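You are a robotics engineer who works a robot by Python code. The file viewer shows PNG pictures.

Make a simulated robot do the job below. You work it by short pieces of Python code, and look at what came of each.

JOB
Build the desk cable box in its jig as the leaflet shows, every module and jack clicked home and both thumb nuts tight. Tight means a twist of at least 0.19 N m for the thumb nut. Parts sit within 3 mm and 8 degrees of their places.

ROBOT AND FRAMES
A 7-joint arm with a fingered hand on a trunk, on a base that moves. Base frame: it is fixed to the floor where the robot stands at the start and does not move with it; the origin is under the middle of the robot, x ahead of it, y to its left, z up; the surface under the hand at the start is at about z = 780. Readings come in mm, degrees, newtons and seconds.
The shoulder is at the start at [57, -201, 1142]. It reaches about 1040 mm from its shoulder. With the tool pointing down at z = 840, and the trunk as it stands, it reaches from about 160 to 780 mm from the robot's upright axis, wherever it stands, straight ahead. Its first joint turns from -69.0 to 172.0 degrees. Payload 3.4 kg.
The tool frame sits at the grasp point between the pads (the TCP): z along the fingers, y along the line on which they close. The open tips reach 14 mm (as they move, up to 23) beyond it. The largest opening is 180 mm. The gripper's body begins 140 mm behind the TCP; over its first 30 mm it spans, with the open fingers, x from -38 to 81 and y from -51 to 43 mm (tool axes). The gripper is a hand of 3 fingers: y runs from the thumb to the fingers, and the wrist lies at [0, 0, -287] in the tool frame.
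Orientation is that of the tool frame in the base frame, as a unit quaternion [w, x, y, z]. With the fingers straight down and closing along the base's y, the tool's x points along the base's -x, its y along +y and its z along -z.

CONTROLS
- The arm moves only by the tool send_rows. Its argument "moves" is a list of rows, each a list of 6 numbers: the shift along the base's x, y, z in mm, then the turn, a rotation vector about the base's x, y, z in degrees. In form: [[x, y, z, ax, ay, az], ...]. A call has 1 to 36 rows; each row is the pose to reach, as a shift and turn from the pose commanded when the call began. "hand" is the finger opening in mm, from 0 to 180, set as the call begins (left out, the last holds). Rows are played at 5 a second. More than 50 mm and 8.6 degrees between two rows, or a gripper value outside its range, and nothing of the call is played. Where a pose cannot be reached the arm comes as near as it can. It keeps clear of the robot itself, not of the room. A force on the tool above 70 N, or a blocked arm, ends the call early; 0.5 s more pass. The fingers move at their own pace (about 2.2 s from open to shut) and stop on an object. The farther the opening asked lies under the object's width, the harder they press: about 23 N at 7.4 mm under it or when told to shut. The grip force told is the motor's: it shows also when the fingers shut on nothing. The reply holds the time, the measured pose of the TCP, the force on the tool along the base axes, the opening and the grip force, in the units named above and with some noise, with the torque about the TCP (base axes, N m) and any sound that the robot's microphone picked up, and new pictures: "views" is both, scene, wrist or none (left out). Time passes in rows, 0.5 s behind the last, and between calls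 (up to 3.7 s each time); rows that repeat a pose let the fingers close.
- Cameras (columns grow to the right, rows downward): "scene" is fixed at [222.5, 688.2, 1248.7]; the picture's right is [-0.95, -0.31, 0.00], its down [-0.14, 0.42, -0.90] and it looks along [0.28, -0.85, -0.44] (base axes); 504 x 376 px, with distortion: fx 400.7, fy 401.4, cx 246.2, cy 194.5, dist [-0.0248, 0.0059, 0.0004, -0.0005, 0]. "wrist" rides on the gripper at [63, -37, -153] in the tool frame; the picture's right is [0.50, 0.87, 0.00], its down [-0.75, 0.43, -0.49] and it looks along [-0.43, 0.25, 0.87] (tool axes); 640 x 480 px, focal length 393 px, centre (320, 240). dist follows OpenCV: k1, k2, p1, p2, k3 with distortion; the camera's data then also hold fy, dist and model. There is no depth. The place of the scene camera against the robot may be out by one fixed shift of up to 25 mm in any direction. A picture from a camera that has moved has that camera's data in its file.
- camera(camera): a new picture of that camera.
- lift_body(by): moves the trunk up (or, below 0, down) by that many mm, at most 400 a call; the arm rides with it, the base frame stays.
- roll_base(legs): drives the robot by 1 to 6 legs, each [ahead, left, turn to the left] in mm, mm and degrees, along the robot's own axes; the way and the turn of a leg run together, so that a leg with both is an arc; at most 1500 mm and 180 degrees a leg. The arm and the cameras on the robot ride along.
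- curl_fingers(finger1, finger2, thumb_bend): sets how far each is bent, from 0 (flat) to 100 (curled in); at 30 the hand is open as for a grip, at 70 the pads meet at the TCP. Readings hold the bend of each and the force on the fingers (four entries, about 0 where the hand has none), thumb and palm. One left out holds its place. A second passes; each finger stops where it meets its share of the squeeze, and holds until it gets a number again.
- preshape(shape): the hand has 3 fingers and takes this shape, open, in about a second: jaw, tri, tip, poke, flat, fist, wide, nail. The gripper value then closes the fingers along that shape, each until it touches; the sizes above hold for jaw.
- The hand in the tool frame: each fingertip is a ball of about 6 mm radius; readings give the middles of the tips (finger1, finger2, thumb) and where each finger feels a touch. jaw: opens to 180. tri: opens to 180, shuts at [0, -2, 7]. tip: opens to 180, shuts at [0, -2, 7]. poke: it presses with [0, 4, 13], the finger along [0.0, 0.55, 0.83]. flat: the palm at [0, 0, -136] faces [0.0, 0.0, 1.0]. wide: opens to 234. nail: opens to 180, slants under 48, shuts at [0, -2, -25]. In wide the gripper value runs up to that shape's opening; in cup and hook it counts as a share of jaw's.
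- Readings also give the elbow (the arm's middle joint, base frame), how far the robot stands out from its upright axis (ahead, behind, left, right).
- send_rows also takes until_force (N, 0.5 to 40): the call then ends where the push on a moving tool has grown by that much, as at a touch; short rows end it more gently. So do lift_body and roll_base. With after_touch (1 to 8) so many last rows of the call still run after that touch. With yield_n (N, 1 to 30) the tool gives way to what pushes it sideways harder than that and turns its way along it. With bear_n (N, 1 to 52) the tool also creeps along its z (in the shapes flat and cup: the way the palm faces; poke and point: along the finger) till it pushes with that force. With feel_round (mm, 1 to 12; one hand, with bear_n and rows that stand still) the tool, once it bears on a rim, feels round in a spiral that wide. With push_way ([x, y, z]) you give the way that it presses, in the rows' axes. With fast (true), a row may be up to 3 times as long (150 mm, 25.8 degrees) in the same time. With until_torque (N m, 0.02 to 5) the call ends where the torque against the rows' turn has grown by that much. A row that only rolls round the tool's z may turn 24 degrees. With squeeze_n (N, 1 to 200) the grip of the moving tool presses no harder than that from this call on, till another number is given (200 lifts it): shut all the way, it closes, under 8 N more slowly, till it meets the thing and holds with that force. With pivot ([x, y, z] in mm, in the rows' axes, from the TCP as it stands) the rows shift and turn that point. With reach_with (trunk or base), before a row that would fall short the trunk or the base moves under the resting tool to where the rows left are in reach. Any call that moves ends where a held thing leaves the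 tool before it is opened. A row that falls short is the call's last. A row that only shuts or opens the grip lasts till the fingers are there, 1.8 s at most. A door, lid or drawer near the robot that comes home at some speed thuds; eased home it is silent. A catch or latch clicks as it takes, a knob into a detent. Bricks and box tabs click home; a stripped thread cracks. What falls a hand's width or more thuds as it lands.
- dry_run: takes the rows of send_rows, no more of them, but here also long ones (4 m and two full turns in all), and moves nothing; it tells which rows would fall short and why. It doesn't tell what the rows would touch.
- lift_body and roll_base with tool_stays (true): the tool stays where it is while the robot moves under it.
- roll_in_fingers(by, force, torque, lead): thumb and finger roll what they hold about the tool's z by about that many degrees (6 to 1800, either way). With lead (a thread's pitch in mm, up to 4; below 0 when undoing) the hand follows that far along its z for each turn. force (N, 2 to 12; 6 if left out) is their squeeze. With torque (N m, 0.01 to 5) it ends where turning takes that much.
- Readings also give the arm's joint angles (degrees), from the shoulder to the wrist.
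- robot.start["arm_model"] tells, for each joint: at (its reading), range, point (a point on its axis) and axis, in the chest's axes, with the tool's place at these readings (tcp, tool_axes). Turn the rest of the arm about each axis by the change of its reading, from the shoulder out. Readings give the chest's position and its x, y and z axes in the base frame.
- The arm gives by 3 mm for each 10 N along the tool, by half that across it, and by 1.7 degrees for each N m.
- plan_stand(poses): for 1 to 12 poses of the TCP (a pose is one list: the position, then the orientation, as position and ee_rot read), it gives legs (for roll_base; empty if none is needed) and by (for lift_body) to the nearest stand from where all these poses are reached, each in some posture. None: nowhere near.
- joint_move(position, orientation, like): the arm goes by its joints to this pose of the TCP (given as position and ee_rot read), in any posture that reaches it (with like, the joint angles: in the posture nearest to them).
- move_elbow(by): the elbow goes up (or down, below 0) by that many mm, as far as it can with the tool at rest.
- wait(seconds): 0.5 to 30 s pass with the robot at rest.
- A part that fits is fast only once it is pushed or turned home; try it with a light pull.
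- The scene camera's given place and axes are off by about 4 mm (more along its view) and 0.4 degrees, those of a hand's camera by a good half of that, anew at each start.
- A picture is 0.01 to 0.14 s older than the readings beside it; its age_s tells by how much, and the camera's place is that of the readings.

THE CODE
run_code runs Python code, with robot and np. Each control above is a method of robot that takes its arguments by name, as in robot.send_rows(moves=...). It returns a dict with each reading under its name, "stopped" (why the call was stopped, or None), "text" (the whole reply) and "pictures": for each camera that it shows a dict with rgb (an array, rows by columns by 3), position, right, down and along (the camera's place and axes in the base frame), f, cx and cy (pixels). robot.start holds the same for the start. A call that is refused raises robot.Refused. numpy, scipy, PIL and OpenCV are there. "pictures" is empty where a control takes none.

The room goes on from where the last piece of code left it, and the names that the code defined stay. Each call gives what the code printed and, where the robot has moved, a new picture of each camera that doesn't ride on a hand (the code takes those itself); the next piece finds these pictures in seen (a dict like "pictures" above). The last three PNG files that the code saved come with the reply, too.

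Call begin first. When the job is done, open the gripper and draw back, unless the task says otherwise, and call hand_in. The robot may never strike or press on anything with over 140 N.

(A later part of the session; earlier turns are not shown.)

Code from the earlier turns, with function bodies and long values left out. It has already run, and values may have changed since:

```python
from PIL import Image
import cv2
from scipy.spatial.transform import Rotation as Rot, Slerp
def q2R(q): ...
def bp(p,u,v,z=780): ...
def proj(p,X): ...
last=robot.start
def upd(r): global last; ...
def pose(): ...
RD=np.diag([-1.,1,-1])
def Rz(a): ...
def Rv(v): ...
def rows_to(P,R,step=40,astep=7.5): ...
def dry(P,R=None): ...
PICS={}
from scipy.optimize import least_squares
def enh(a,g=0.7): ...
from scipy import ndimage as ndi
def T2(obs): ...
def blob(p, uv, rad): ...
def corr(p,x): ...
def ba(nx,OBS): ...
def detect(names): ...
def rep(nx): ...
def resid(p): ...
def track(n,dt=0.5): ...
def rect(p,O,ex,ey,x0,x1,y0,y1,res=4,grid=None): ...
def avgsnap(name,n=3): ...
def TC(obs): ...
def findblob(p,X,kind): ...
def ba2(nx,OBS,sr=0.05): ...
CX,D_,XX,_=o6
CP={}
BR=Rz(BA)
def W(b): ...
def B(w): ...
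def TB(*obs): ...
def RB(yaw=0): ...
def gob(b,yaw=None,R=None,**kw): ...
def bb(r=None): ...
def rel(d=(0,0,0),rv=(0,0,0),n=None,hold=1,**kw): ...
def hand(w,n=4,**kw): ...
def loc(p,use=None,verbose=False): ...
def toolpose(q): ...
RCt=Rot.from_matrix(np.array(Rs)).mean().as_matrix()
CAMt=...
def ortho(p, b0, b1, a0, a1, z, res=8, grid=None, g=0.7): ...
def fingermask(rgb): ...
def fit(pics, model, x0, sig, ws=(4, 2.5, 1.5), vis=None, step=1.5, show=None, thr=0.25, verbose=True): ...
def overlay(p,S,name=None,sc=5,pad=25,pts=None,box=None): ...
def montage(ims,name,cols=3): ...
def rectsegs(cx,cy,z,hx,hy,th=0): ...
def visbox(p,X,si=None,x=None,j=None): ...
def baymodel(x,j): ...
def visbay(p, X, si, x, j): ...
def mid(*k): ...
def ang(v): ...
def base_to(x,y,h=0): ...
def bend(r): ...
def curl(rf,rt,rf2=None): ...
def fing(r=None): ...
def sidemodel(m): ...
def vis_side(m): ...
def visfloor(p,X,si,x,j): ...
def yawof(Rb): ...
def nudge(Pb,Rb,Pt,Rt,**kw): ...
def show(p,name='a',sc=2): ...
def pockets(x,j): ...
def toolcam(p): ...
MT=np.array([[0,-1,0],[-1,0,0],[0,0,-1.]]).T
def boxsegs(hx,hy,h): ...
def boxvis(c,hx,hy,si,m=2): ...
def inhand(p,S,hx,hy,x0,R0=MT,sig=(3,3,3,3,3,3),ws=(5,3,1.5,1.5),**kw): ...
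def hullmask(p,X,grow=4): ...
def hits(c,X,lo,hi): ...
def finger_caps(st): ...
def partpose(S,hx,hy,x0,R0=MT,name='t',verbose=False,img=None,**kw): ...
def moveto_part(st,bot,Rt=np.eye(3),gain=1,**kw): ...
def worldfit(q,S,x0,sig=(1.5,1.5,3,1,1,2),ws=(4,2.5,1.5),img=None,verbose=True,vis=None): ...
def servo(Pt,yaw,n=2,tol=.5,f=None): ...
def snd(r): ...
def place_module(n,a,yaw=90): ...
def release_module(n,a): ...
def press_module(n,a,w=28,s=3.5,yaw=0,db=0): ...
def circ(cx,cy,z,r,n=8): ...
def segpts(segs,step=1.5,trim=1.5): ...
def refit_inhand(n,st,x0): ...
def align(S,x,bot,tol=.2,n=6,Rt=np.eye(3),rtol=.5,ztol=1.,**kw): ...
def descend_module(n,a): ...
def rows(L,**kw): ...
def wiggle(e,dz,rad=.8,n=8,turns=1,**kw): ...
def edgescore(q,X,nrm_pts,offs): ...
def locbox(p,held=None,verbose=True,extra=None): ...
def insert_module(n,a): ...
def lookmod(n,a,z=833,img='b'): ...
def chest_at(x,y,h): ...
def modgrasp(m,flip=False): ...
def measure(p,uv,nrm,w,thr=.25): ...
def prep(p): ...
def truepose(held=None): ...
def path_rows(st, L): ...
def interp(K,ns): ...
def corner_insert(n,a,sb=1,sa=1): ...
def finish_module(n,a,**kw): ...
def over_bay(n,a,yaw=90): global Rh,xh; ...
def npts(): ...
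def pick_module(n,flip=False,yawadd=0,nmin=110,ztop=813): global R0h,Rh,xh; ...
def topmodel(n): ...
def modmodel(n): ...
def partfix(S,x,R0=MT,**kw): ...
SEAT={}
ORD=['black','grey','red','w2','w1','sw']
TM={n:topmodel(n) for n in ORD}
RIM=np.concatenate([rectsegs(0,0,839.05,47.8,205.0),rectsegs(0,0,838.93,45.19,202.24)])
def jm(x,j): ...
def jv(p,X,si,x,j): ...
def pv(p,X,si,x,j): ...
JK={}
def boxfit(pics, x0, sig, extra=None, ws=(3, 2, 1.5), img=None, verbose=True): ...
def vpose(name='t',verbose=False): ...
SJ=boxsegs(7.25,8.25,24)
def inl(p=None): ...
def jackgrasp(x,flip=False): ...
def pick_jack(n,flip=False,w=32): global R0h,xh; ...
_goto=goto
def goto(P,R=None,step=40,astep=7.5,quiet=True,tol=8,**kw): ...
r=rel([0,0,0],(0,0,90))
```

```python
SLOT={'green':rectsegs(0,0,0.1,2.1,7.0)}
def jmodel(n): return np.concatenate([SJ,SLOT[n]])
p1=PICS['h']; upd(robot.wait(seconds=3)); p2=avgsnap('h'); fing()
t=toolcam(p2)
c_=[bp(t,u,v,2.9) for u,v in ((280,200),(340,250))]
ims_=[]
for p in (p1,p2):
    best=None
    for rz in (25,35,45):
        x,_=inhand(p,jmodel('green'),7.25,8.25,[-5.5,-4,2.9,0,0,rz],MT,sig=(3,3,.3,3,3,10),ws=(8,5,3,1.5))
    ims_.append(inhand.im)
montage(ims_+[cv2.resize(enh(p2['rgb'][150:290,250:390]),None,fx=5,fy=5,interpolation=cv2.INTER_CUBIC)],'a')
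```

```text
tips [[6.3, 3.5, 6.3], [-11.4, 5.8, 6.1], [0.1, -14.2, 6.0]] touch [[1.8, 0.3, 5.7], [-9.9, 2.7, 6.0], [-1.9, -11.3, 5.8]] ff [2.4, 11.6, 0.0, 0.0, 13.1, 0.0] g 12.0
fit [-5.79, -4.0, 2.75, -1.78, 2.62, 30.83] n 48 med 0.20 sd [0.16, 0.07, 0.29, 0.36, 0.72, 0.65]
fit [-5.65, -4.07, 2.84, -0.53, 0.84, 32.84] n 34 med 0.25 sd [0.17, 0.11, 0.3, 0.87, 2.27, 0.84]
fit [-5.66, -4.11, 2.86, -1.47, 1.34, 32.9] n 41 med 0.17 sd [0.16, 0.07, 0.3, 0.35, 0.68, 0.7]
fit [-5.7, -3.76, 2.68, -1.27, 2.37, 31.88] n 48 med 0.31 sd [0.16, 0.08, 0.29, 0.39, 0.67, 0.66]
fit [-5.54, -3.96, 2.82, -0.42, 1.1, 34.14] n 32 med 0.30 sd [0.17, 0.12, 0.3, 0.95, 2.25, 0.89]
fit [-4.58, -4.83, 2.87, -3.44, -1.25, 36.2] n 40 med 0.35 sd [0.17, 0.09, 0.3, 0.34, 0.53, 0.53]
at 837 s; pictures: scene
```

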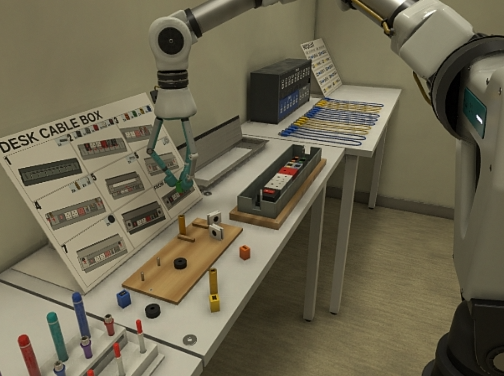

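View /workdir/runs/start0/a.png

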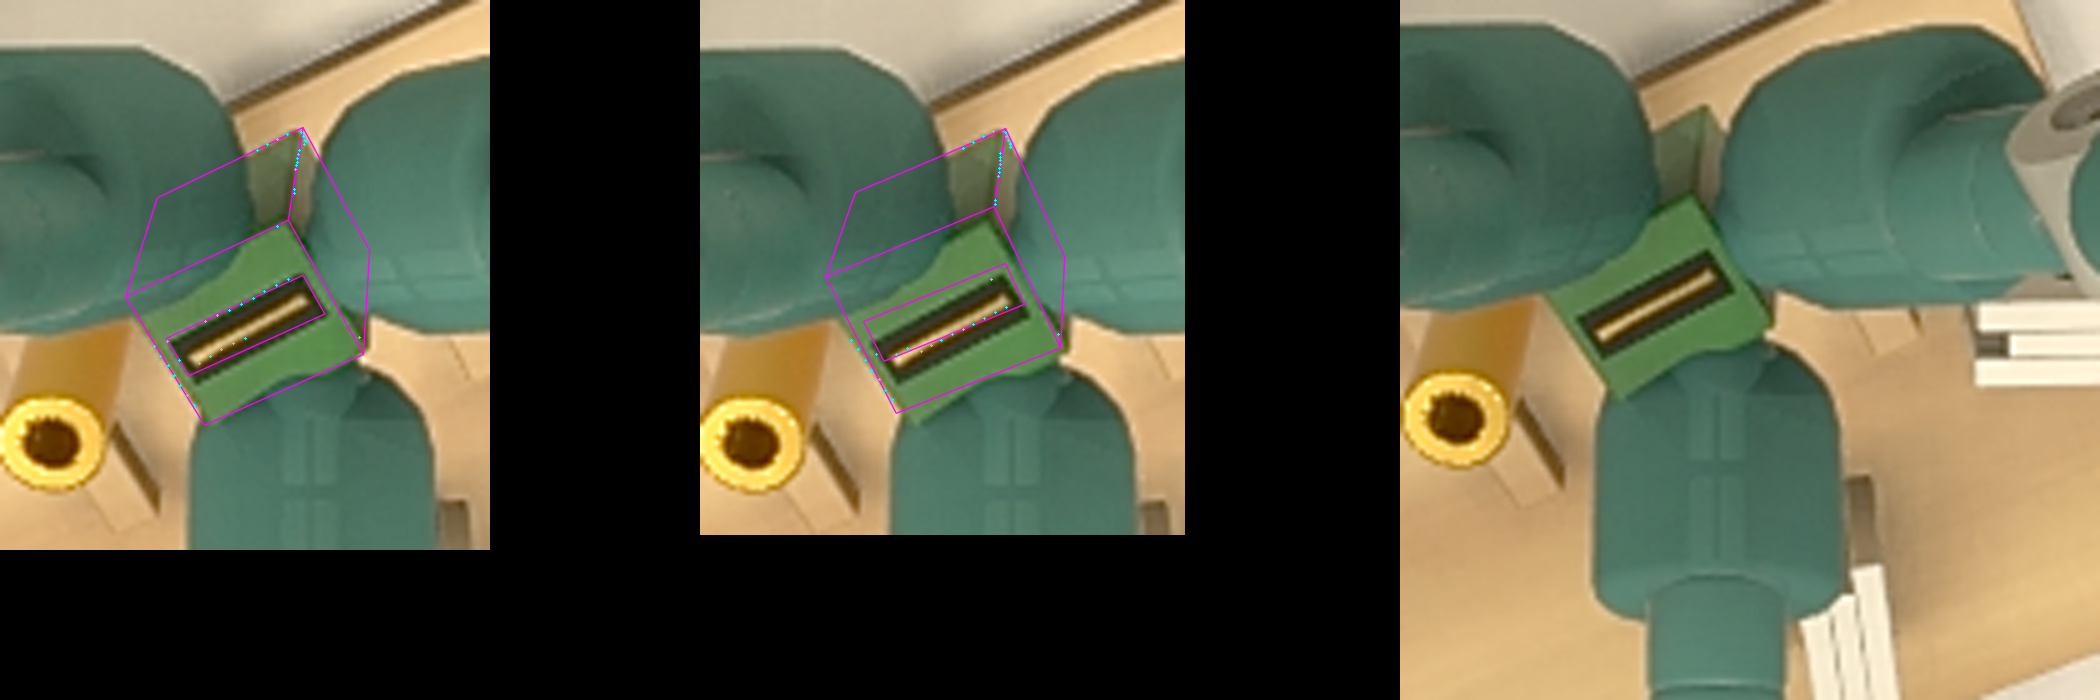

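```python
_fm=fingermask
DIL=2
def fingermask(rgb):
    a=cv2.GaussianBlur(rgb,(3,3),0).astype(float)
    m=(a[...,1]>a[...,0]*1.22)&(a[...,2]>a[...,0]*1.08)&(a[...,2]>a[...,1]*.72)&(a[...,2]<a[...,1]*1.05)
    return ndi.binary_dilation(ndi.binary_opening(m,iterations=1),iterations=DIL)
def pnp(t,X,uv,x0,sig,R0=MT):
    X=np.array(X,float);uv=np.array(uv,float);x0=np.array(x0,float)
    s=least_squares(lambda x:np.r_[((proj(t,X@(Rv(x[3:6])@R0).T+x[:3])-uv)/.4).ravel(),(x-x0)/sig],x0)
    print('pnp',np.round(s.x,2).tolist(),'res',np.round(s.fun[:-6]*.4,1).tolist()); return s.x
pts=(np.array([(1693,193),(1772,322),(1546,291),(1621,402),(1706,104)])-[1400,0])/5+[250,150]
x=pnp(t,[[7.25,-8.25,0],[-7.25,-8.25,0],[7.25,8.25,0],[-7.25,8.25,0],[7.25,-8.25,-24]],pts,[-5.5,-4,2.9,0,0,32],np.array([3,3,.4,3,3,10]))
# slot sizes from survey pictures
SLOT={}
for n,ns,s0 in (('green',('E4','A2','E6','E5'),(2.1,7)),('orange',('E4','A2','E6','E5'),(2,6))):
    m=JK[n]; xs=fit([CP[k] for k in ns],lambda x,j:W(rectsegs(x[0],x[1],x[5],x[3],x[4],x[2])),np.r_[m,s0,805],[1,1,2,1,1,1],ws=(1.5,1.2),step=.7)
t['mask']=fingermask(t['rgb'])
md=lambda y,j:rectsegs(0,0,.15,y[0],y[1])@(Rv(x[3:6])@MT).T+x[:3]
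y=fit([t],md,[2.1,7],[.5,.5],ws=(1.5,1.2),step=.7); SLOT['green']=rectsegs(0,0,.15,y[0],y[1])
def segpts(segs,step=1.5,trim=.8):
    out=[]
    for i,s_ in enumerate(segs):
        L=np.linalg.norm(np.array(s_[1])-s_[0])
        if L<4.5: out+=[(i,.3),(i,.7)]; continue
        n=max(2,int((L-2*trim)/step)); out+=[(i,t) for t in np.linspace(trim/L,1-trim/L,n)]
    return np.array([o[0] for o in out]),np.array([o[1] for o in out])
xh,Rh=inhand(p2,jmodel('green'),7.25,8.25,x,MT,sig=(1,1,.3,1.5,1.5,3),ws=(1.5,1.2))
Image.fromarray(cv2.resize(inhand.im,None,fx=2,fy=2)).save('b.png')
```

```text
pnp [-5.79, -3.26, 3.35, -1.09, 0.76, 28.67] res [-0.1, 0.5, 1.1, 0.4, -1.7, -1.5, 0.9, 0.8, -0.3, -0.1]
fit [145.44, 289.39, 33.8, 2.35, 7.15, 805.78] n 144 med 0.10 sd [0.05, 0.06, 0.35, 0.02, 0.07, 0.14]
fit [-36.27, 348.83, 62.61, 2.15, 6.03, 806.71] n 112 med 0.17 sd [0.08, 0.05, 0.54, 0.03, 0.07, 0.12]
fit [2.44, 6.88] n 34 med 0.21 sd [0.03, 0.1]
fit [-5.81, -3.5, 3.08, -1.16, 2.28, 30.66] n 91 med 0.24 sd [0.12, 0.07, 0.27, 0.24, 0.43, 0.34]
at 837 s; pictures: b.png
```

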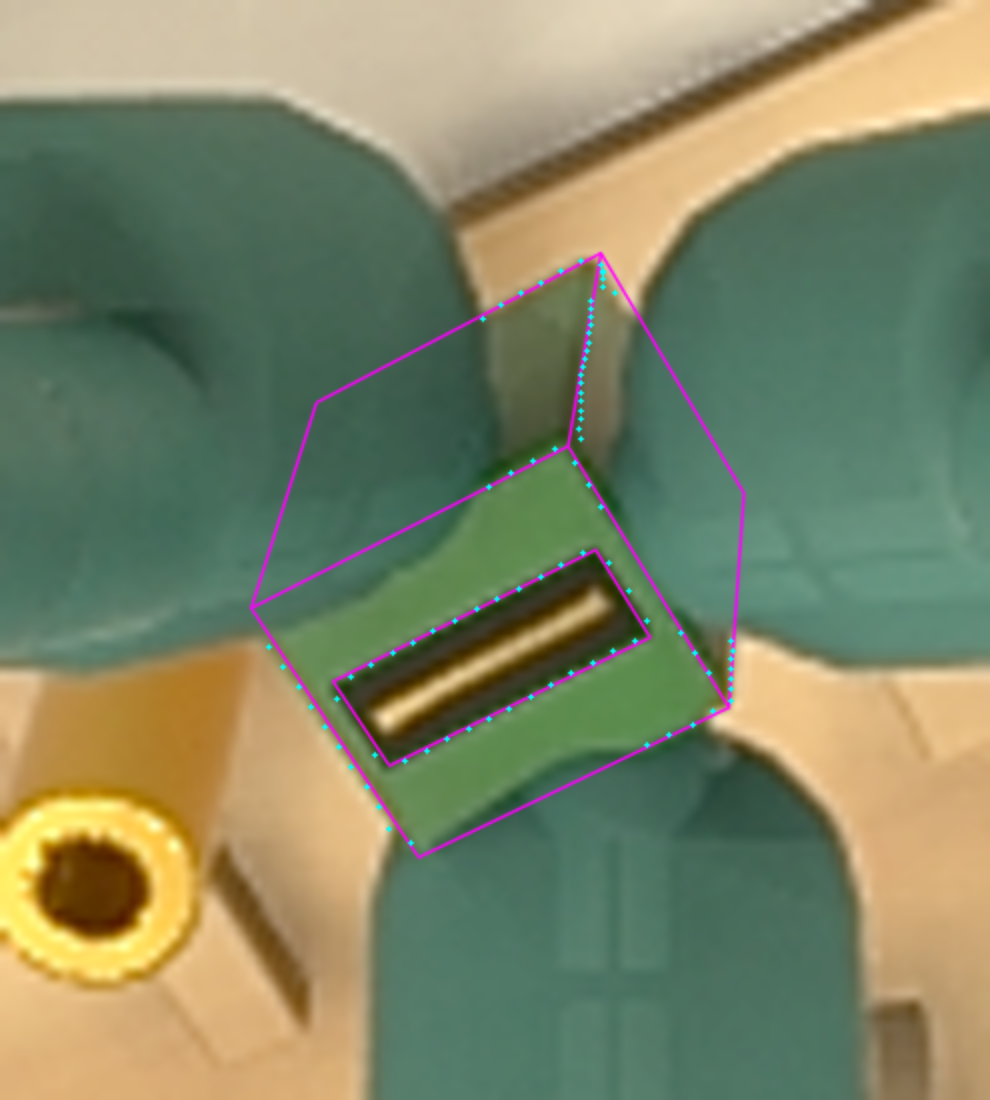

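```python
SLOT['green']=rectsegs(0,0,.3,2.35,7.1); SLOT['orange']=rectsegs(0,0,.3,2.1,6.0)
for it in range(2): xh,Rh=inhand(p2,jmodel('green'),7.25,8.25,xh,MT,sig=(2,2,3,3,3,3),ws=(2,1.5,1.2))
Image.fromarray(cv2.resize(inhand.im,None,fx=2,fy=2)).save('b.png')
OCC=[]   # extra occluders (lo,hi) in the box frame
DONE={}
def locmods(p,held=None,verbose=True,extra=None):
    Rc=np.stack([p['right'],p['down'],p['along']],1); Rt=Rc@RCt.T
    c0=(p['position']+np.array(p['state']['position'])+Rt@CAMt)/2
    S=np.concatenate([RIM]+[TM[n]@Rv(SEAT[n][3:]).T+SEAT[n][:3] for n in ORD[:5]]+([extra] if extra is not None else []))
    SW=W(S); best=None
    for k,dd in enumerate(([0,0,0],[1.2,0,0],[-1.2,0,0],[0,1.2,0],[0,-1.2,0])):
        pp=dict(p); pp['position']=c0+BR@dd; q=prep(corr(pp,CX)); q['mask']=ndi.binary_dilation(q['mask'],iterations=2)
        if held is not None: q['mask']|=hullmask(toolcam(p),held.reshape(-1,3))
        C=q['position']
        def vis(p_,X,si,x,j):
            Xb=B(X); v=visbox(p_,X)&~((si<8)&(abs(Xb[:,0])<16))
            for lo,hi in OCC: v&=~hits(B(C),Xb,lo,hi)
            return v
        md=lambda x,j:(SW-C-x[:3])@Rv(x[3:6])+C
        x=fit([q],md,np.zeros(6),[.6,.6,.6,.04,.04,.12],ws=(3,2,1.5),vis=vis,step=2,verbose=False)
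        o=dict(q);o['position']=C+x[:3];Rr=Rv(x[3:6])
        for kk in ('right','down','along'): o[kk]=Rr@q[kk]
        si,t,m,nrm,w=fit.data[0]; X=SW[si,0]+(SW[si,1]-SW[si,0])*t[:,None]
        sc=(abs(((proj(o,X)-m)*nrm).sum(1))<.45).sum()
        if best is None or sc>best[0]: best=(sc,o,m,len(si))
        if best[0]>.75*best[3]: break
    o=best[1]; o['mask']=fingermask(o['rgb']); locbox.pts=best[2]; locbox.S=SW
    if verbose or best[0]<.6*best[3]: print('loc inliers',best[0],best[3],'shift',o['position']-corr(p,CX)['position'])
    return o
locbox=locmods
def pocket(n):
    m=SEAT['black' if n in('green','orange') else 'grey']; s_=1 if n in('orange','yellow') else -1
    return m[:3]+Rv(m[3:])@[11.5*s_,0,0],m[5]
def tool_for(top,Rm):
    Rb=Rm@(Rv(xh[3:6])@R0h).T
    return np.array(top,float)-Rb@xh[:3],BR@Rb
HP=24
c,th=pocket('green'); Pt,Rt=tool_for(c+[0,0,24+45],Rz(th)); print(c,Pt,yawof(BR.T@Rt))
gob([60,200,915],R=Rt); gob([Pt[0],Pt[1],915],R=Rt); gob(Pt,R=Rt)
st=partfix(jmodel('green'),xh,R0h,img='a',verbose=True); fing()
```

```text
fit [-5.0, -3.93, 1.15, -1.48, 2.03, 31.05] n 93 med 0.19 sd [0.21, 0.1, 0.47, 0.21, 0.4, 0.33]
fit [-4.95, -3.95, 1.05, -1.49, 1.96, 31.09] n 92 med 0.19 sd [0.21, 0.1, 0.47, 0.21, 0.4, 0.33]
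[ -11.5 -122.4  822. ] [ -12.4 -128.8  891.8] 121.09627944572657
loc inliers 699 777 shift [-0.  -0.1 -0.3]
top [-12.49, -121.9, 890.84] bot [-12.43, -121.86, 866.84] rot [0.11, -0.16, 0.05] | tcp [ -13.3 -128.2  891.6] read [ -13.8 -127.4  890.6]
  tips [[6.3, 3.5, 6.3], [-11.4, 5.8, 6.1], [0.4, -12.5, 6.8]] touch [[1.5, 0.7, 6.3], [-9.4, 3.8, 7.0], [-2.4, -10.1, 5.2]] ff [2.4, 12.0, 0.0, 0.0, 12.8, 0.0] g 12.1
at 843 s; pictures: scene, b.png, a.png
```

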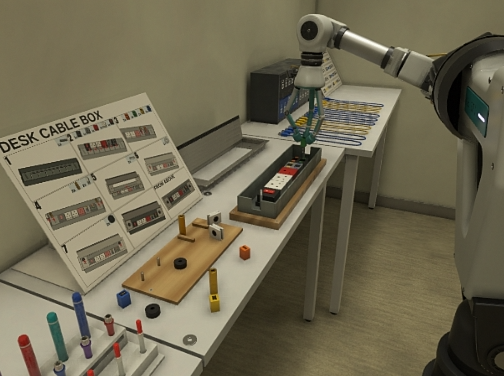

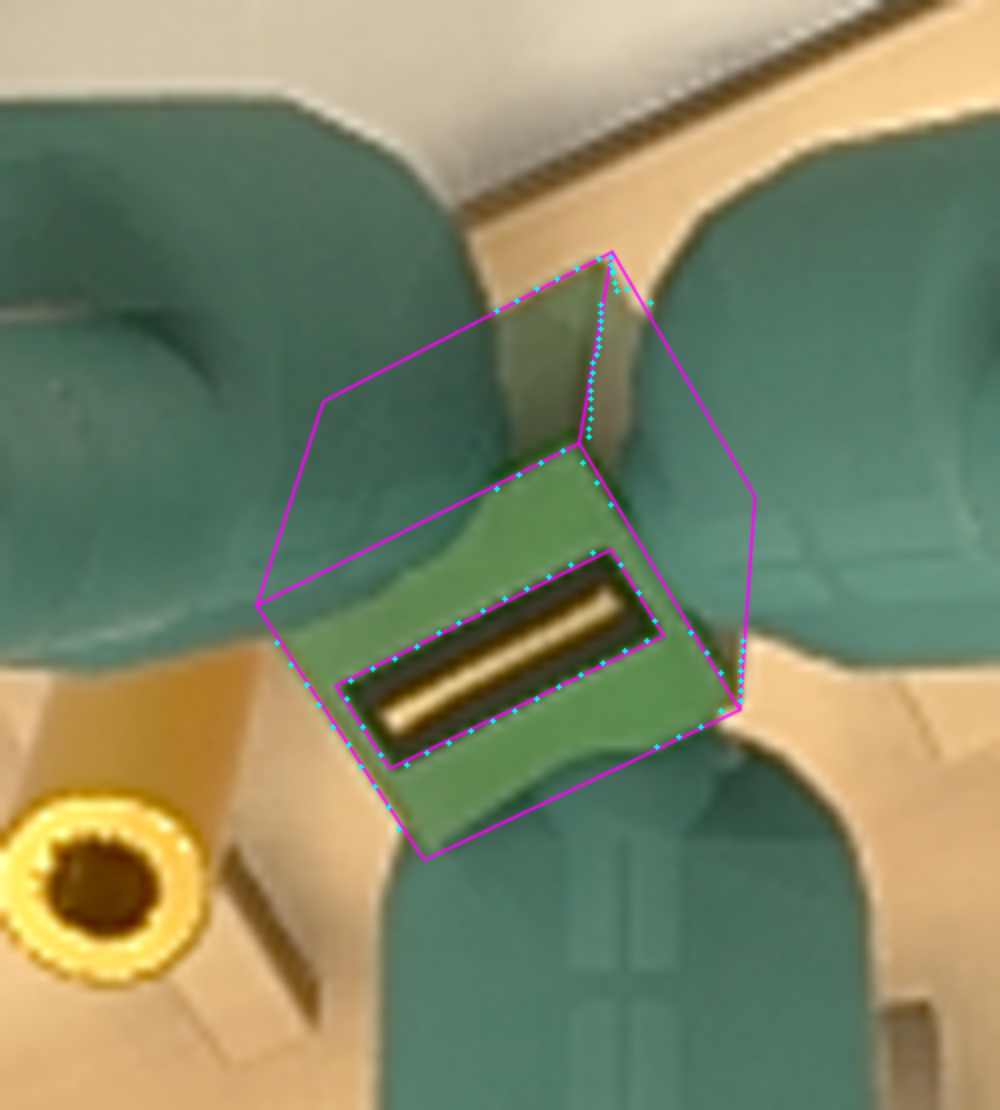

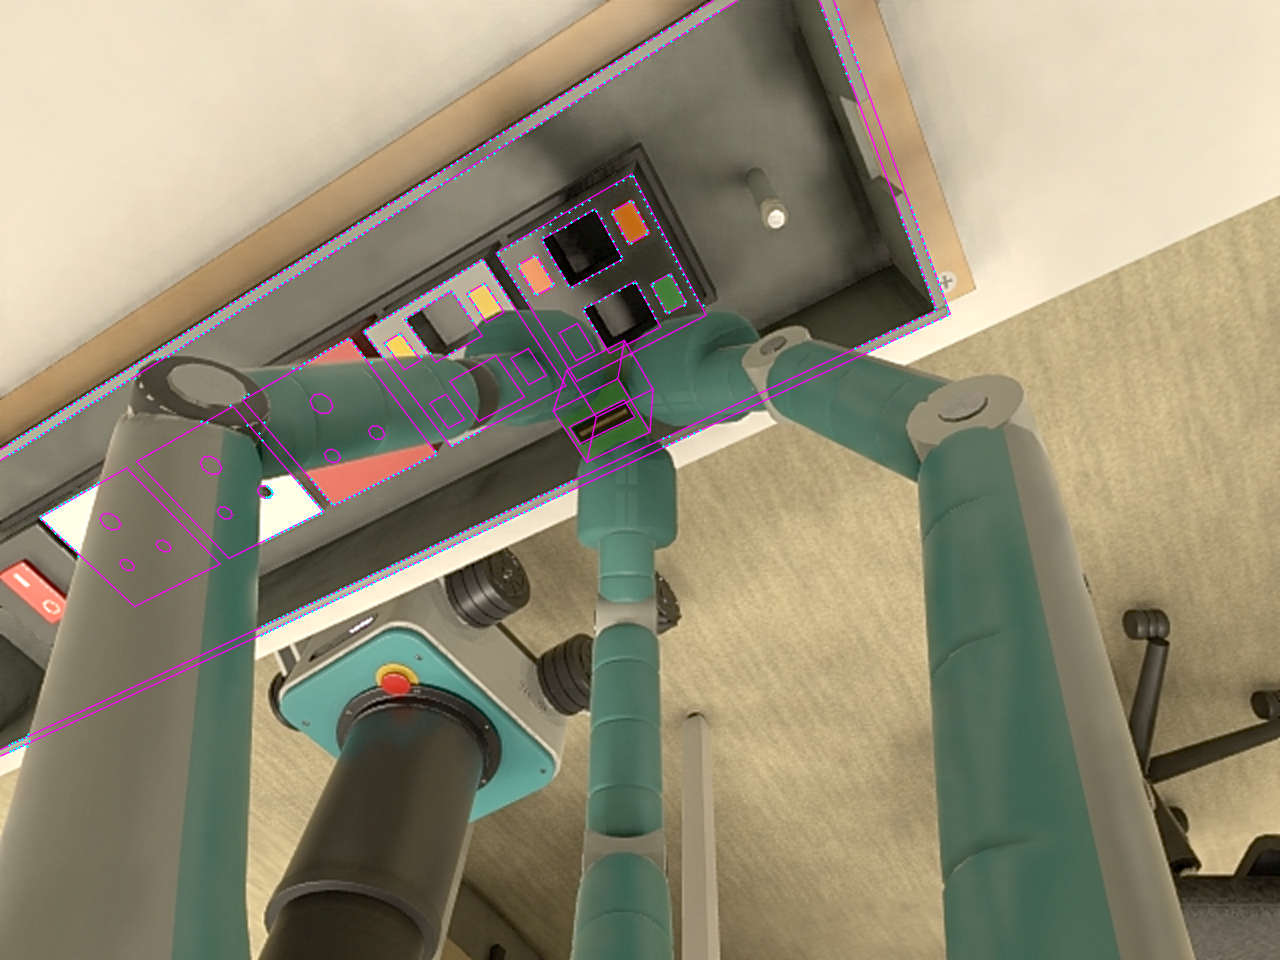

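```python
Sg=jmodel('green')
r=moveto_part(st,c+[0,0,18],Rz(th),until_force=3); st=partfix(Sg,xh,R0h)
r=moveto_part(st,c+[2.5,2.5,4],Rz(th),until_force=3); st=partfix(Sg,xh,R0h)
r=rel([0,0,-6],n=12,until_force=1.5); bb(); fing()
st=partfix(Sg,xh,R0h); print(last['mean force'])
x2,_=inhand(PICS['t'],Sg,7.25,8.25,xh,MT,sig=(1,1,.3,1.5,1.5,3),ws=(2,1.5,1.2))
S=np.concatenate([W(Sg@st['Rm'].T+st['top']),W(TM['black']@Rv(SEAT['black'][3:]).T+SEAT['black'][:3])])
overlay(st['q'],S,'a',sc=8,pad=10);
```

```text
top [-11.77, -122.25, 863.38] bot [-11.72, -122.2, 839.38] rot [0.12, -0.13, 0.05] | tcp [ -12.6 -128.6  864.1] read [ -12.5 -129.7  863.8]
top [-8.12, -120.78, 850.66] bot [-8.23, -120.99, 826.66] rot [-0.5, 0.26, 0.05] | tcp [  -8.9 -127.1  851.5] read [  -8.5 -126.7  851.5]
B [  -9.6 -126.8  847.3] yaw 121.2 lean [0.5 1.8] F [0.3 0.9 0.7] T [-0.02, -0.01, 0.02] w 16.9 g 11.7 ff [2.5, 11.7, 0.0, 0.0, 12.5, 0.1] | stop: stopped in row 12: the force on the tool changed by as much as was asked; the commanded pose now lies on the row's line, as far along as the tool got []
  tips [[6.3, 3.5, 6.3], [-11.4, 5.8, 6.1], [0.4, -12.5, 6.8]] touch [[2.2, 1.0, 6.1], [-9.2, 2.2, 7.0], [-1.3, -10.1, 6.0]] ff [2.5, 11.7, 0.0, 0.0, 12.5, 0.1] g 11.7
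top [-8.49, -119.29, 846.31] bot [-8.56, -119.51, 822.31] rot [-0.53, 0.15, 0.06] | tcp [  -9.3 -125.6  847.2] read [  -9.6 -126.8  847.3]
[-0.15, 0.03, -0.01]
fit [-4.96, -3.7, 0.99, -0.08, 0.85, 31.53] n 85 med 0.12 sd [0.12, 0.06, 0.26, 0.29, 0.4, 0.33]
at 850 s; pictures: scene, a.png
```

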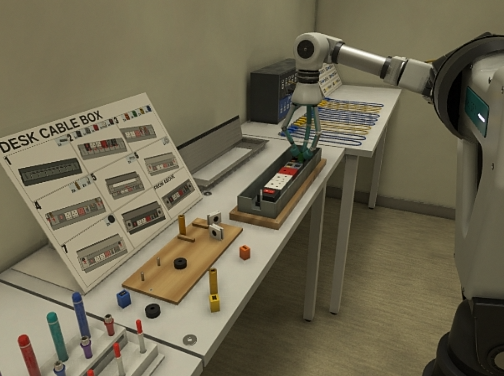

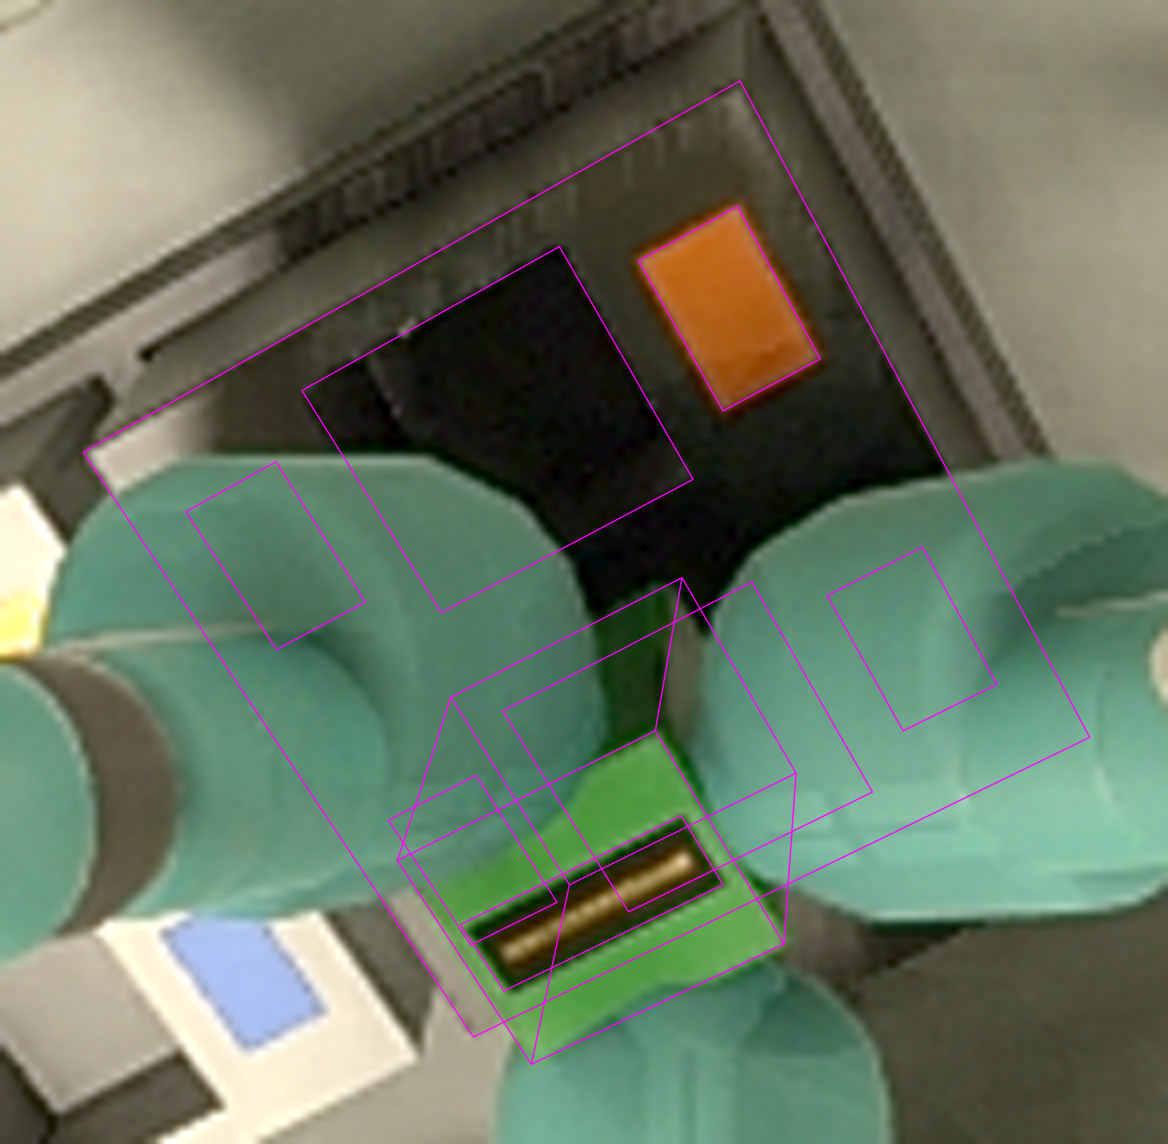

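```python
r=rel([0,0,3],n=2)
p=avgsnap('t'); x3,_=inhand(p,Sg,7.25,8.25,x2,MT,sig=(1,1,.1,1.5,1.5,3),ws=(2,1.5,1.2)); xh=(x2+x3)/2
def jack_try(n,depth=5,tol=.3):
    c,th=pocket(n); S=jmodel(n)
    st=align(S,xh,c+[0,0,1.6],Rt=Rz(th),R0=R0h,tol=tol,rtol=.8,ztol=.8,n=7)
    e=c-st['bot']; d=[e[0]*.5,e[1]*.5,e[2]-depth]
    r=rel(d,n=int(abs(d[2])*2),until_force=2); bb(); fing()
    st=partfix(S,xh,R0h); print('mean F',last.get('mean force'))
    x2,_=inhand(PICS['t'],S,7.25,8.25,xh,R0h,sig=(1,1,.3,1.5,1.5,3),ws=(2.5,1.5,1.2))
    SS=W(S@st['Rm'].T+st['top']); overlay(st['q'],SS,'a',sc=8,pad=25)
    return st
st=jack_try('green')
```

```text
fit [-4.92, -3.68, 1.01, 0.3, 0.35, 31.82] n 82 med 0.12 sd [0.06, 0.04, 0.1, 0.26, 0.35, 0.33]
top [-8.6, -119.24, 849.16] bot [-8.22, -118.73, 825.17] rot [1.21, -0.91, -0.53] | tcp [  -9.2 -125.4  850. ] read [ -10.  -126.1  850.5]
top [-11.56, -122.4, 847.33] bot [-11.49, -122.25, 823.33] rot [0.37, -0.16, -0.04] | tcp [ -12.1 -128.6  848.2] read [ -11.1 -129.1  848.3]
B [ -12.7 -129.   846.1] yaw 121.6 lean [-0.2  0.9] F [0.2 0.3 0.1] T [0.02, 0.0, -0.01] w 16.9 g 11.8 ff [2.4, 11.8, 0.0, 0.0, 12.5, 0.0] | stop: stopped in row 8: the force on the tool changed by as much as was asked; the commanded pose now lies on the row's line, as far along as the tool got []
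  tips [[6.3, 3.5, 6.3], [-11.4, 5.8, 6.1], [0.4, -12.5, 6.8]] touch [[1.5, 1.0, 6.1], [-8.9, 4.0, 6.7], [-2.3, -9.7, 5.5]] ff [2.4, 11.8, 0.0, 0.0, 12.5, 0.0] g 11.8
top [-11.87, -121.8, 845.0] bot [-11.77, -121.65, 821.0] rot [0.35, -0.25, -0.04] | tcp [ -12.4 -128.   845.9] read [ -12.5 -128.5  846. ]
mean F [-0.27, -0.6, 0.41]
fit [-4.98, -3.55, 0.98, -0.37, 1.72, 31.28] n 77 med 0.13 sd [0.11, 0.06, 0.26, 0.33, 0.42, 0.34]
at 856 s; pictures: scene, a.png
```

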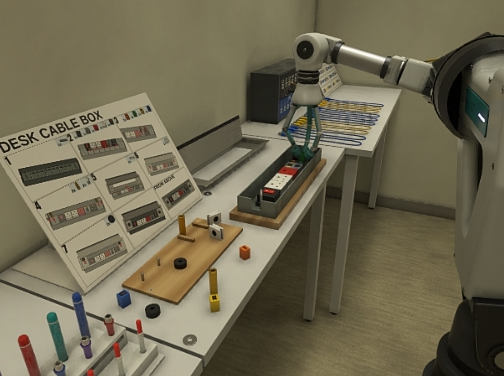

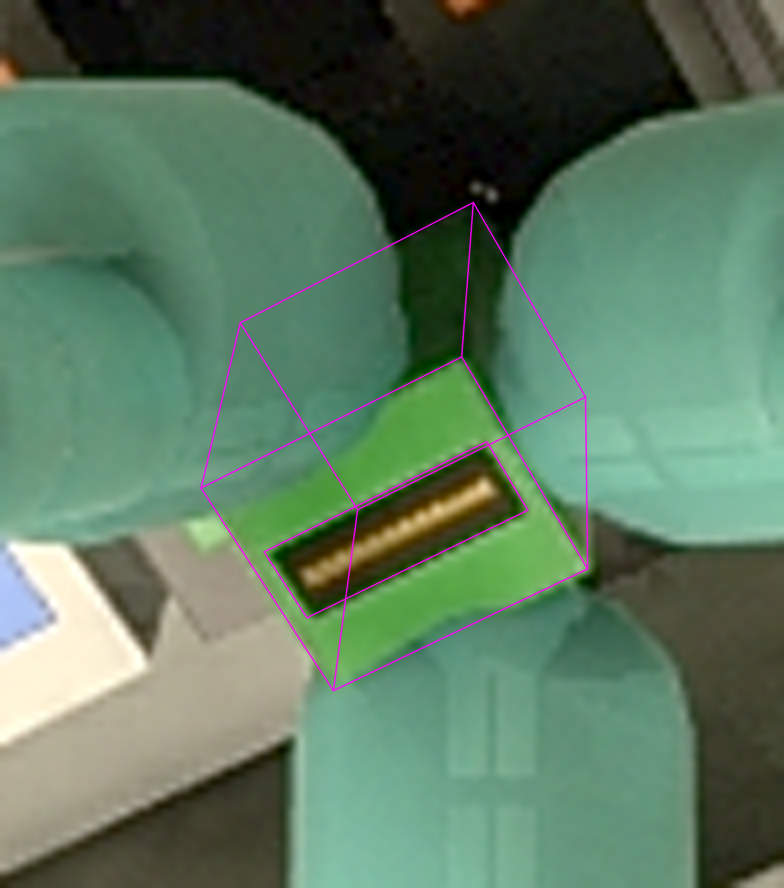

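```python
r=rows([[.2,-.9,0],[.2,-.9,-.5],[.2,-.8,-1],[.2,-.7,-1.5],[.2,-.7,-2],[.2,-.7,-2.5],[.2,-.7,-3],[.2,-.7,-3.5],[.2,-.7,-4],[.2,-.7,-4]],until_force=3.5); bb(); fing()
st=partfix(Sg,xh,R0h); print('mean F',last.get('mean force'))
x2,_=inhand(PICS['t'],Sg,7.25,8.25,xh,R0h,sig=(1,1,.3,1.5,1.5,3),ws=(2.5,1.5,1.2))
overlay(st['q'],W(Sg@st['Rm'].T+st['top']),'a',sc=8,pad=25);
```

```text
B [ -13.  -129.1  842.1] yaw 121.6 lean [-0.2  1. ] F [0.1 0.1 1. ] T [0.03, 0.02, 0.0] w 16.9 g 12.0 ff [2.3, 12.0, 0.0, 0.0, 12.5, 0.0] | stop: None []
  tips [[6.3, 3.5, 6.3], [-11.4, 5.8, 6.1], [0.4, -12.5, 6.8]] touch [[1.5, 1.2, 5.3], [-9.0, 3.7, 6.0], [-2.0, -10.0, 6.2]] ff [2.3, 12.0, 0.0, 0.0, 12.5, 0.0] g 12.0
top [-11.61, -123.22, 841.94] bot [-11.52, -123.07, 817.94] rot [0.36, -0.22, -0.03] | tcp [ -12.2 -129.4  842.8] read [ -13.1 -129.4  842. ]
mean F [0.58, 0.15, 1.08]
fit [-5.15, -3.64, 1.09, -0.73, -1.31, 31.26] n 81 med 0.13 sd [0.12, 0.06, 0.26, 0.32, 0.32, 0.33]
at 859 s; pictures: scene, a.png
```

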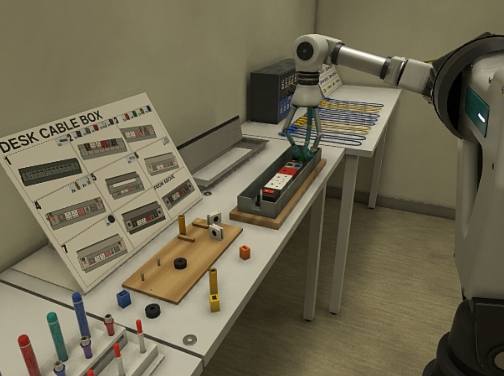

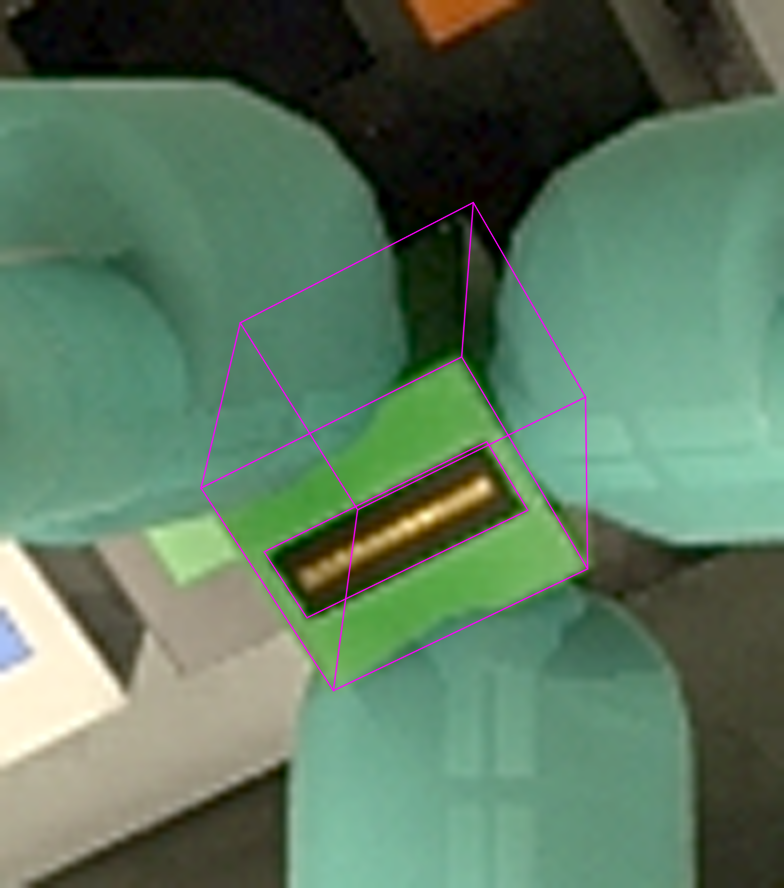

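```python
r=rel([0,0.3,-4],n=8,until_force=5); bb(); fing()
st=partfix(Sg,xh,R0h); print('mean F',last.get('mean force'))
r=hand(24,5); bb(); fing()
r=rel([0,0,30],n=4)
p=avgsnap('t'); q=locbox(p)
def jackfit(q,n,z0,img='a',sig=(1,1,3,2,2,2)):
    c,th=pocket(n); S=np.concatenate([SJ[:4],SLOT[n]])
    x=worldfit(q,S,[c[0],c[1],z0,0,0,th],sig=sig,ws=(4,2,1.5,1.2)); qq=q[0] if isinstance(q,list) else q
    overlay(qq,W(jmodel(n)@Rv(x[3:]).T+x[:3]),img,sc=8,pad=25); return x
x=jackfit(q,'green',st['top'][2])
```

```text
B [ -11.4 -128.6  839.9] yaw 121.6 lean [-0.2  1. ] F [0.2 0.2 1.5] T [0.0, -0.01, 0.01] w 16.9 g 12.3 ff [2.4, 12.0, 0.1, 0.0, 12.5, 0.1] | stop: None []
  tips [[6.3, 3.5, 6.3], [-11.4, 5.8, 6.1], [0.4, -12.5, 6.8]] touch [[1.2, -0.3, 5.8], [-9.3, 2.8, 5.6], [-2.1, -10.3, 6.0]] ff [2.4, 12.0, 0.1, 0.0, 12.5, 0.1] g 12.3
top [-11.52, -122.92, 838.79] bot [-11.47, -122.76, 814.79] rot [0.37, -0.1, -0.05] | tcp [ -12.1 -129.1  839.7] read [ -11.4 -128.5  839.9]
mean F [0.23, -0.06, 2.01]
B [ -11.7 -128.4  839.6] yaw 121.8 lean [-0.1  0.8] F [-0.5 -0.1 -0.2] T [-0.01, 0.01, -0.02] w 22.9 g 0.0 ff [0.0, 0.1, 0.0, 0.1, 0.0, 0.1] | stop: None []
  tips [[14.4, 9.1, 7.3], [-16.3, 9.6, 7.4], [0.1, -18.6, 7.0]] touch None ff [0.0, 0.1, 0.0, 0.1, 0.0, 0.1] g 0.0
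loc inliers 642 724 shift [ 0.6  0.  -0.6]
fit [-11.28, -122.75, 840.03, -0.13, 0.95, 1.01] n 72 med 0.11 sd [0.38, 0.26, 1.12, 1.16, 1.19, 0.42]
at 866 s; pictures: scene, a.png
```

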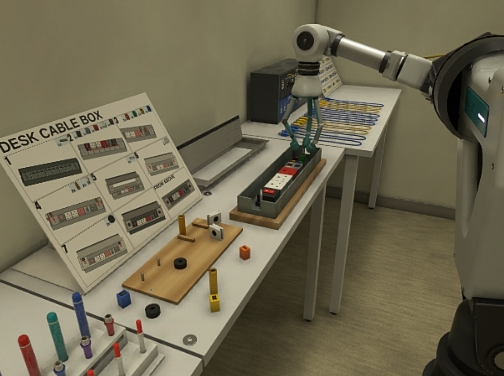

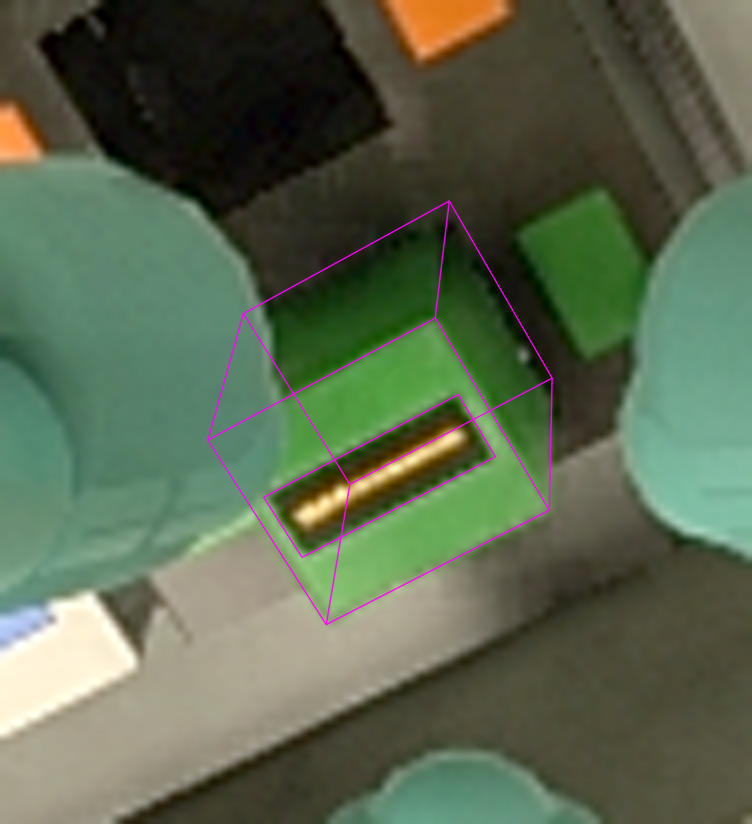

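```python
def press_jack(n,ztop,yaw=90):
    c,th=pocket(n)
    gob([c[0]-.7,c[1],875],yaw); hand(0,6,squeeze_n=12); fing()
    gob([c[0]-.7,c[1],ztop+22],yaw)
    q,Pb,Rb=servo(np.array([c[0]-.7,c[1],ztop+18]),yaw,n=3,tol=.6)
    r=rel([0,0,-7],n=7,until_force=2.5); bb(); fing()
    heard=False
    for i in range(14):
        r=rel([0,0,-1.5],n=2,hold=1); s_=snd(r); print('  z %.1f'%r['position'][2],np.array(r['force'])@BR,s_)
        if heard: break
        if any('snap' in l or 'click' in l for l in s_): heard=True
        if r['force'][2]>24: break
    fing()
    rel([0,0,12],n=2); rel([0,0,40],n=3); hand(60,5)
    if heard: OCC.append((c+[-8.5,-9.5,0],c+[8.5,9.5,10.5]))
    p=avgsnap('t'); q=locbox(p,verbose=False); DONE[n]=jackfit(q,n,831)
    return heard
print(press_jack('green',839))
```

```text
tips [[4.8, 2.8, 7.3], [-3.4, 4.1, 7.6], [-0.1, -3.8, 7.3]] touch None ff [0.1, 0.1, 0.0, 0.0, 0.0, 0.1] g 11.6
servo [ -12.1 -122.4  857.3]
B [ -12.8 -122.9  851.9] yaw 90.4 lean [-0.1 -0.1] F [ 1.   0.3 -0.1] T [0.01, -0.03, -0.02] w 0.0 g 11.7 ff [0.0, 0.1, 0.0, 0.1, 0.0, 0.0] | stop: stopped in row 8: the force on the tool changed by as much as was asked; the commanded pose now lies on the row's line, as far along as the tool got []
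  tips [[4.8, 2.8, 7.3], [-4.0, 2.1, 7.3], [-0.1, -3.8, 7.3]] touch None ff [0.0, 0.1, 0.0, 0.1, 0.0, 0.0] g 11.7
  z 851.7 [-1.4  1.   1.9] []
  z 852.1 [-1.  -0.1  5.1] []
  z 851.6 [-2.   0.6  6. ] []
  z 851.2 [-2.2  0.3  8.7] []
  z 850.1 [-1.5  0.  10.4] []
  z 846.6 [-0.8 -0.3  7.8] []
  z 845.4 [-1.9  0.2  7.5] ['heard: snap']
  z 844.9 [-1.6  0.4  9.9] []
  tips [[4.8, 2.8, 7.3], [-2.9, 2.4, 6.5], [-0.1, -3.8, 7.3]] touch None ff [0.0, 0.0, 0.0, 0.1, 0.1, 0.1] g 12.2
fit [-11.19, -122.98, 834.35, -1.76, 1.43, 1.22] n 81 med 0.11 sd [0.15, 0.28, 0.98, 1.01, 1.37, 0.32]
True
at 884 s; pictures: scene, a.png
```

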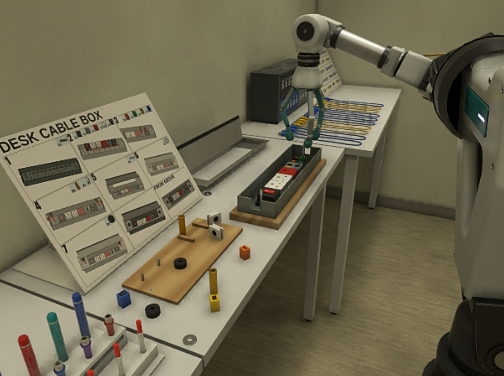

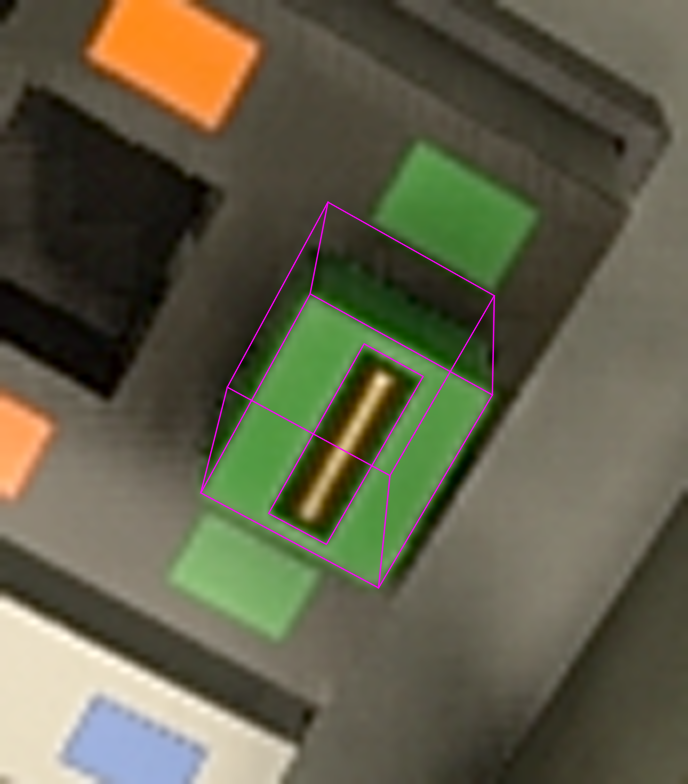

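```python
V1=np.array([.866,.5,0])
def jackgrasp2(x,rz,off,z=807.8):
    yw=90+x[2]+rz; Rb=Rz(yw)@RD
    return np.r_[x[:2]-(Rb@(-V1*off))[:2],z],yw
def pick_jack2(n,rz,flip=False,w=32):
    global xh,R0h
    off=6.2 if rz==120 else 6.1
    m=JK[n].copy(); m[2]-=180*flip; Pg,yw=jackgrasp2(m,rz,off)
    gob([Pg[0],Pg[1],900],yw); hand(w,4); gob([Pg[0],Pg[1],832],yw,step=20)
    q,Pb,Rb=vpose(verbose=True)
    x=boxfit([q],np.r_[m,805,7.25,8.25,24],[2,2,4,.02,.02,.02,.02],ws=(6,4,2,1.5),img='c')
    if npts()<60 or abs(x[:3]-m).max()>3.5: print('part not where expected'); return False
    Pg,yw=jackgrasp2(x[:3],rz,off)
    r=nudge(Pb,Rb,Pg,BR.T@RB(yw),until_force=2.5,squeeze_n=12); bb()
    if r['stopped']: fing(); return False
    for i in range(3):
        q,Pb,Rb=vpose(); x=boxfit([q],x,[2,2,4,.02,.02,.02,.02],ws=(4,2,1.5),verbose=False); Pg,yw=jackgrasp2(x[:3],rz,off); print(Pb-Pg,npts())
        if npts()<40: print('part moved'); return False
        if abs(Pb-Pg).max()<.9 or i==2: break
        nudge(Pb,Rb,Pg,BR.T@RB(yw),until_force=2.5)
    r=hand(0,8,squeeze_n=12); bb(); fing()
    if r['gripper_width']<8: return False
    R0h=Rz(rz)@MT
    Rm=Rb.T@Rz(x[2]); xh=np.r_[Rb.T@(np.r_[x[:2],805]-Pb),Rot.from_matrix(Rm@R0h.T).as_rotvec(degrees=True)]; print('expected',np.round(xh,2).tolist())
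    r=rel([0,0,15],n=3); r=rel([0,0,75],n=4); bb(); fing()
    xh[2]-=1
    p=avgsnap('h'); xh,Rh=inhand(p,SJ,7.25,8.25,xh,R0h,sig=(2,2,.5,2,2,5),ws=(5,3,2))
    xh,Rh=inhand(p,jmodel(n),7.25,8.25,xh,R0h,sig=(2,2,1,2,2,3),ws=(2,1.5,1.2)); Image.fromarray(cv2.resize(inhand.im,None,fx=2,fy=2)).save('b.png')
    return True
gob([-11,-100,915],90); gob([-30,340,915],93)
print(pick_jack2('orange',120,flip=True))
```

```text
fit [-37.32, 349.0, -117.13, 805.0, 7.27, 8.24, 24.0] n 126 med 0.18 sd [0.03, 0.03, 0.29, 0.02, 0.02, 0.02, 0.02]
B [-40.  343.9 808.3] yaw 92.6 lean [ 0.3 -0.3] F [ 0.6 -0.5  0.1] T [0.02, -0.01, 0.02] w 31.2 g 0.1 ff [0.1, 0.1, 0.0, 0.1, 0.0, 0.0] | stop: None []
[-0.1 -0.5  0.8] 137
B [-40.1 343.6 808.1] yaw 92.6 lean [ 0.3 -0.3] F [-0.4  0.9  0.3] T [-0.03, -0.07, -0.02] w 13.3 g 7.9 ff [5.4, 7.6, 0.1, 0.0, 7.9, 0.0] | stop: None []
  tips [[2.9, 2.0, 6.4], [-10.8, 8.7, 6.4], [0.7, -12.5, 7.0]] touch [[-1.4, 0.6, 6.3], [-9.8, 5.0, 7.6], [-2.7, -9.9, 6.0]] ff [5.4, 7.6, 0.1, 0.0, 7.9, 0.0] g 7.9
expected [-5.93, -3.24, 3.58, -0.38, -0.32, 0.05]
B [-40.2 341.8 896.9] yaw 92.6 lean [ 0.3 -0.3] F [ 0.2  0.3 -0.9] T [0.01, 0.0, 0.0] w 13.3 g 8.4 ff [5.0, 9.1, 0.1, 0.1, 9.1, 0.0] | stop: None []
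  tips [[2.9, 2.0, 6.4], [-12.0, 7.9, 7.3], [0.3, -13.7, 6.8]] touch [[-0.5, 0.0, 6.1], [-9.9, 3.4, 7.1], [-1.8, -10.0, 6.6]] ff [5.0, 9.1, 0.1, 0.1, 9.1, 0.0] g 8.4
fit [-5.4, -2.86, 1.47, 4.26, -4.41, 11.29] n 39 med 0.51 sd [0.21, 0.13, 0.46, 0.37, 0.43, 0.44]
fit [-4.99, -2.65, 0.44, 5.74, -4.92, 12.21] n 43 med 0.40 sd [0.34, 0.17, 0.74, 0.39, 0.43, 0.48]
True
at 900 s; pictures: scene, c.png, b.png
```

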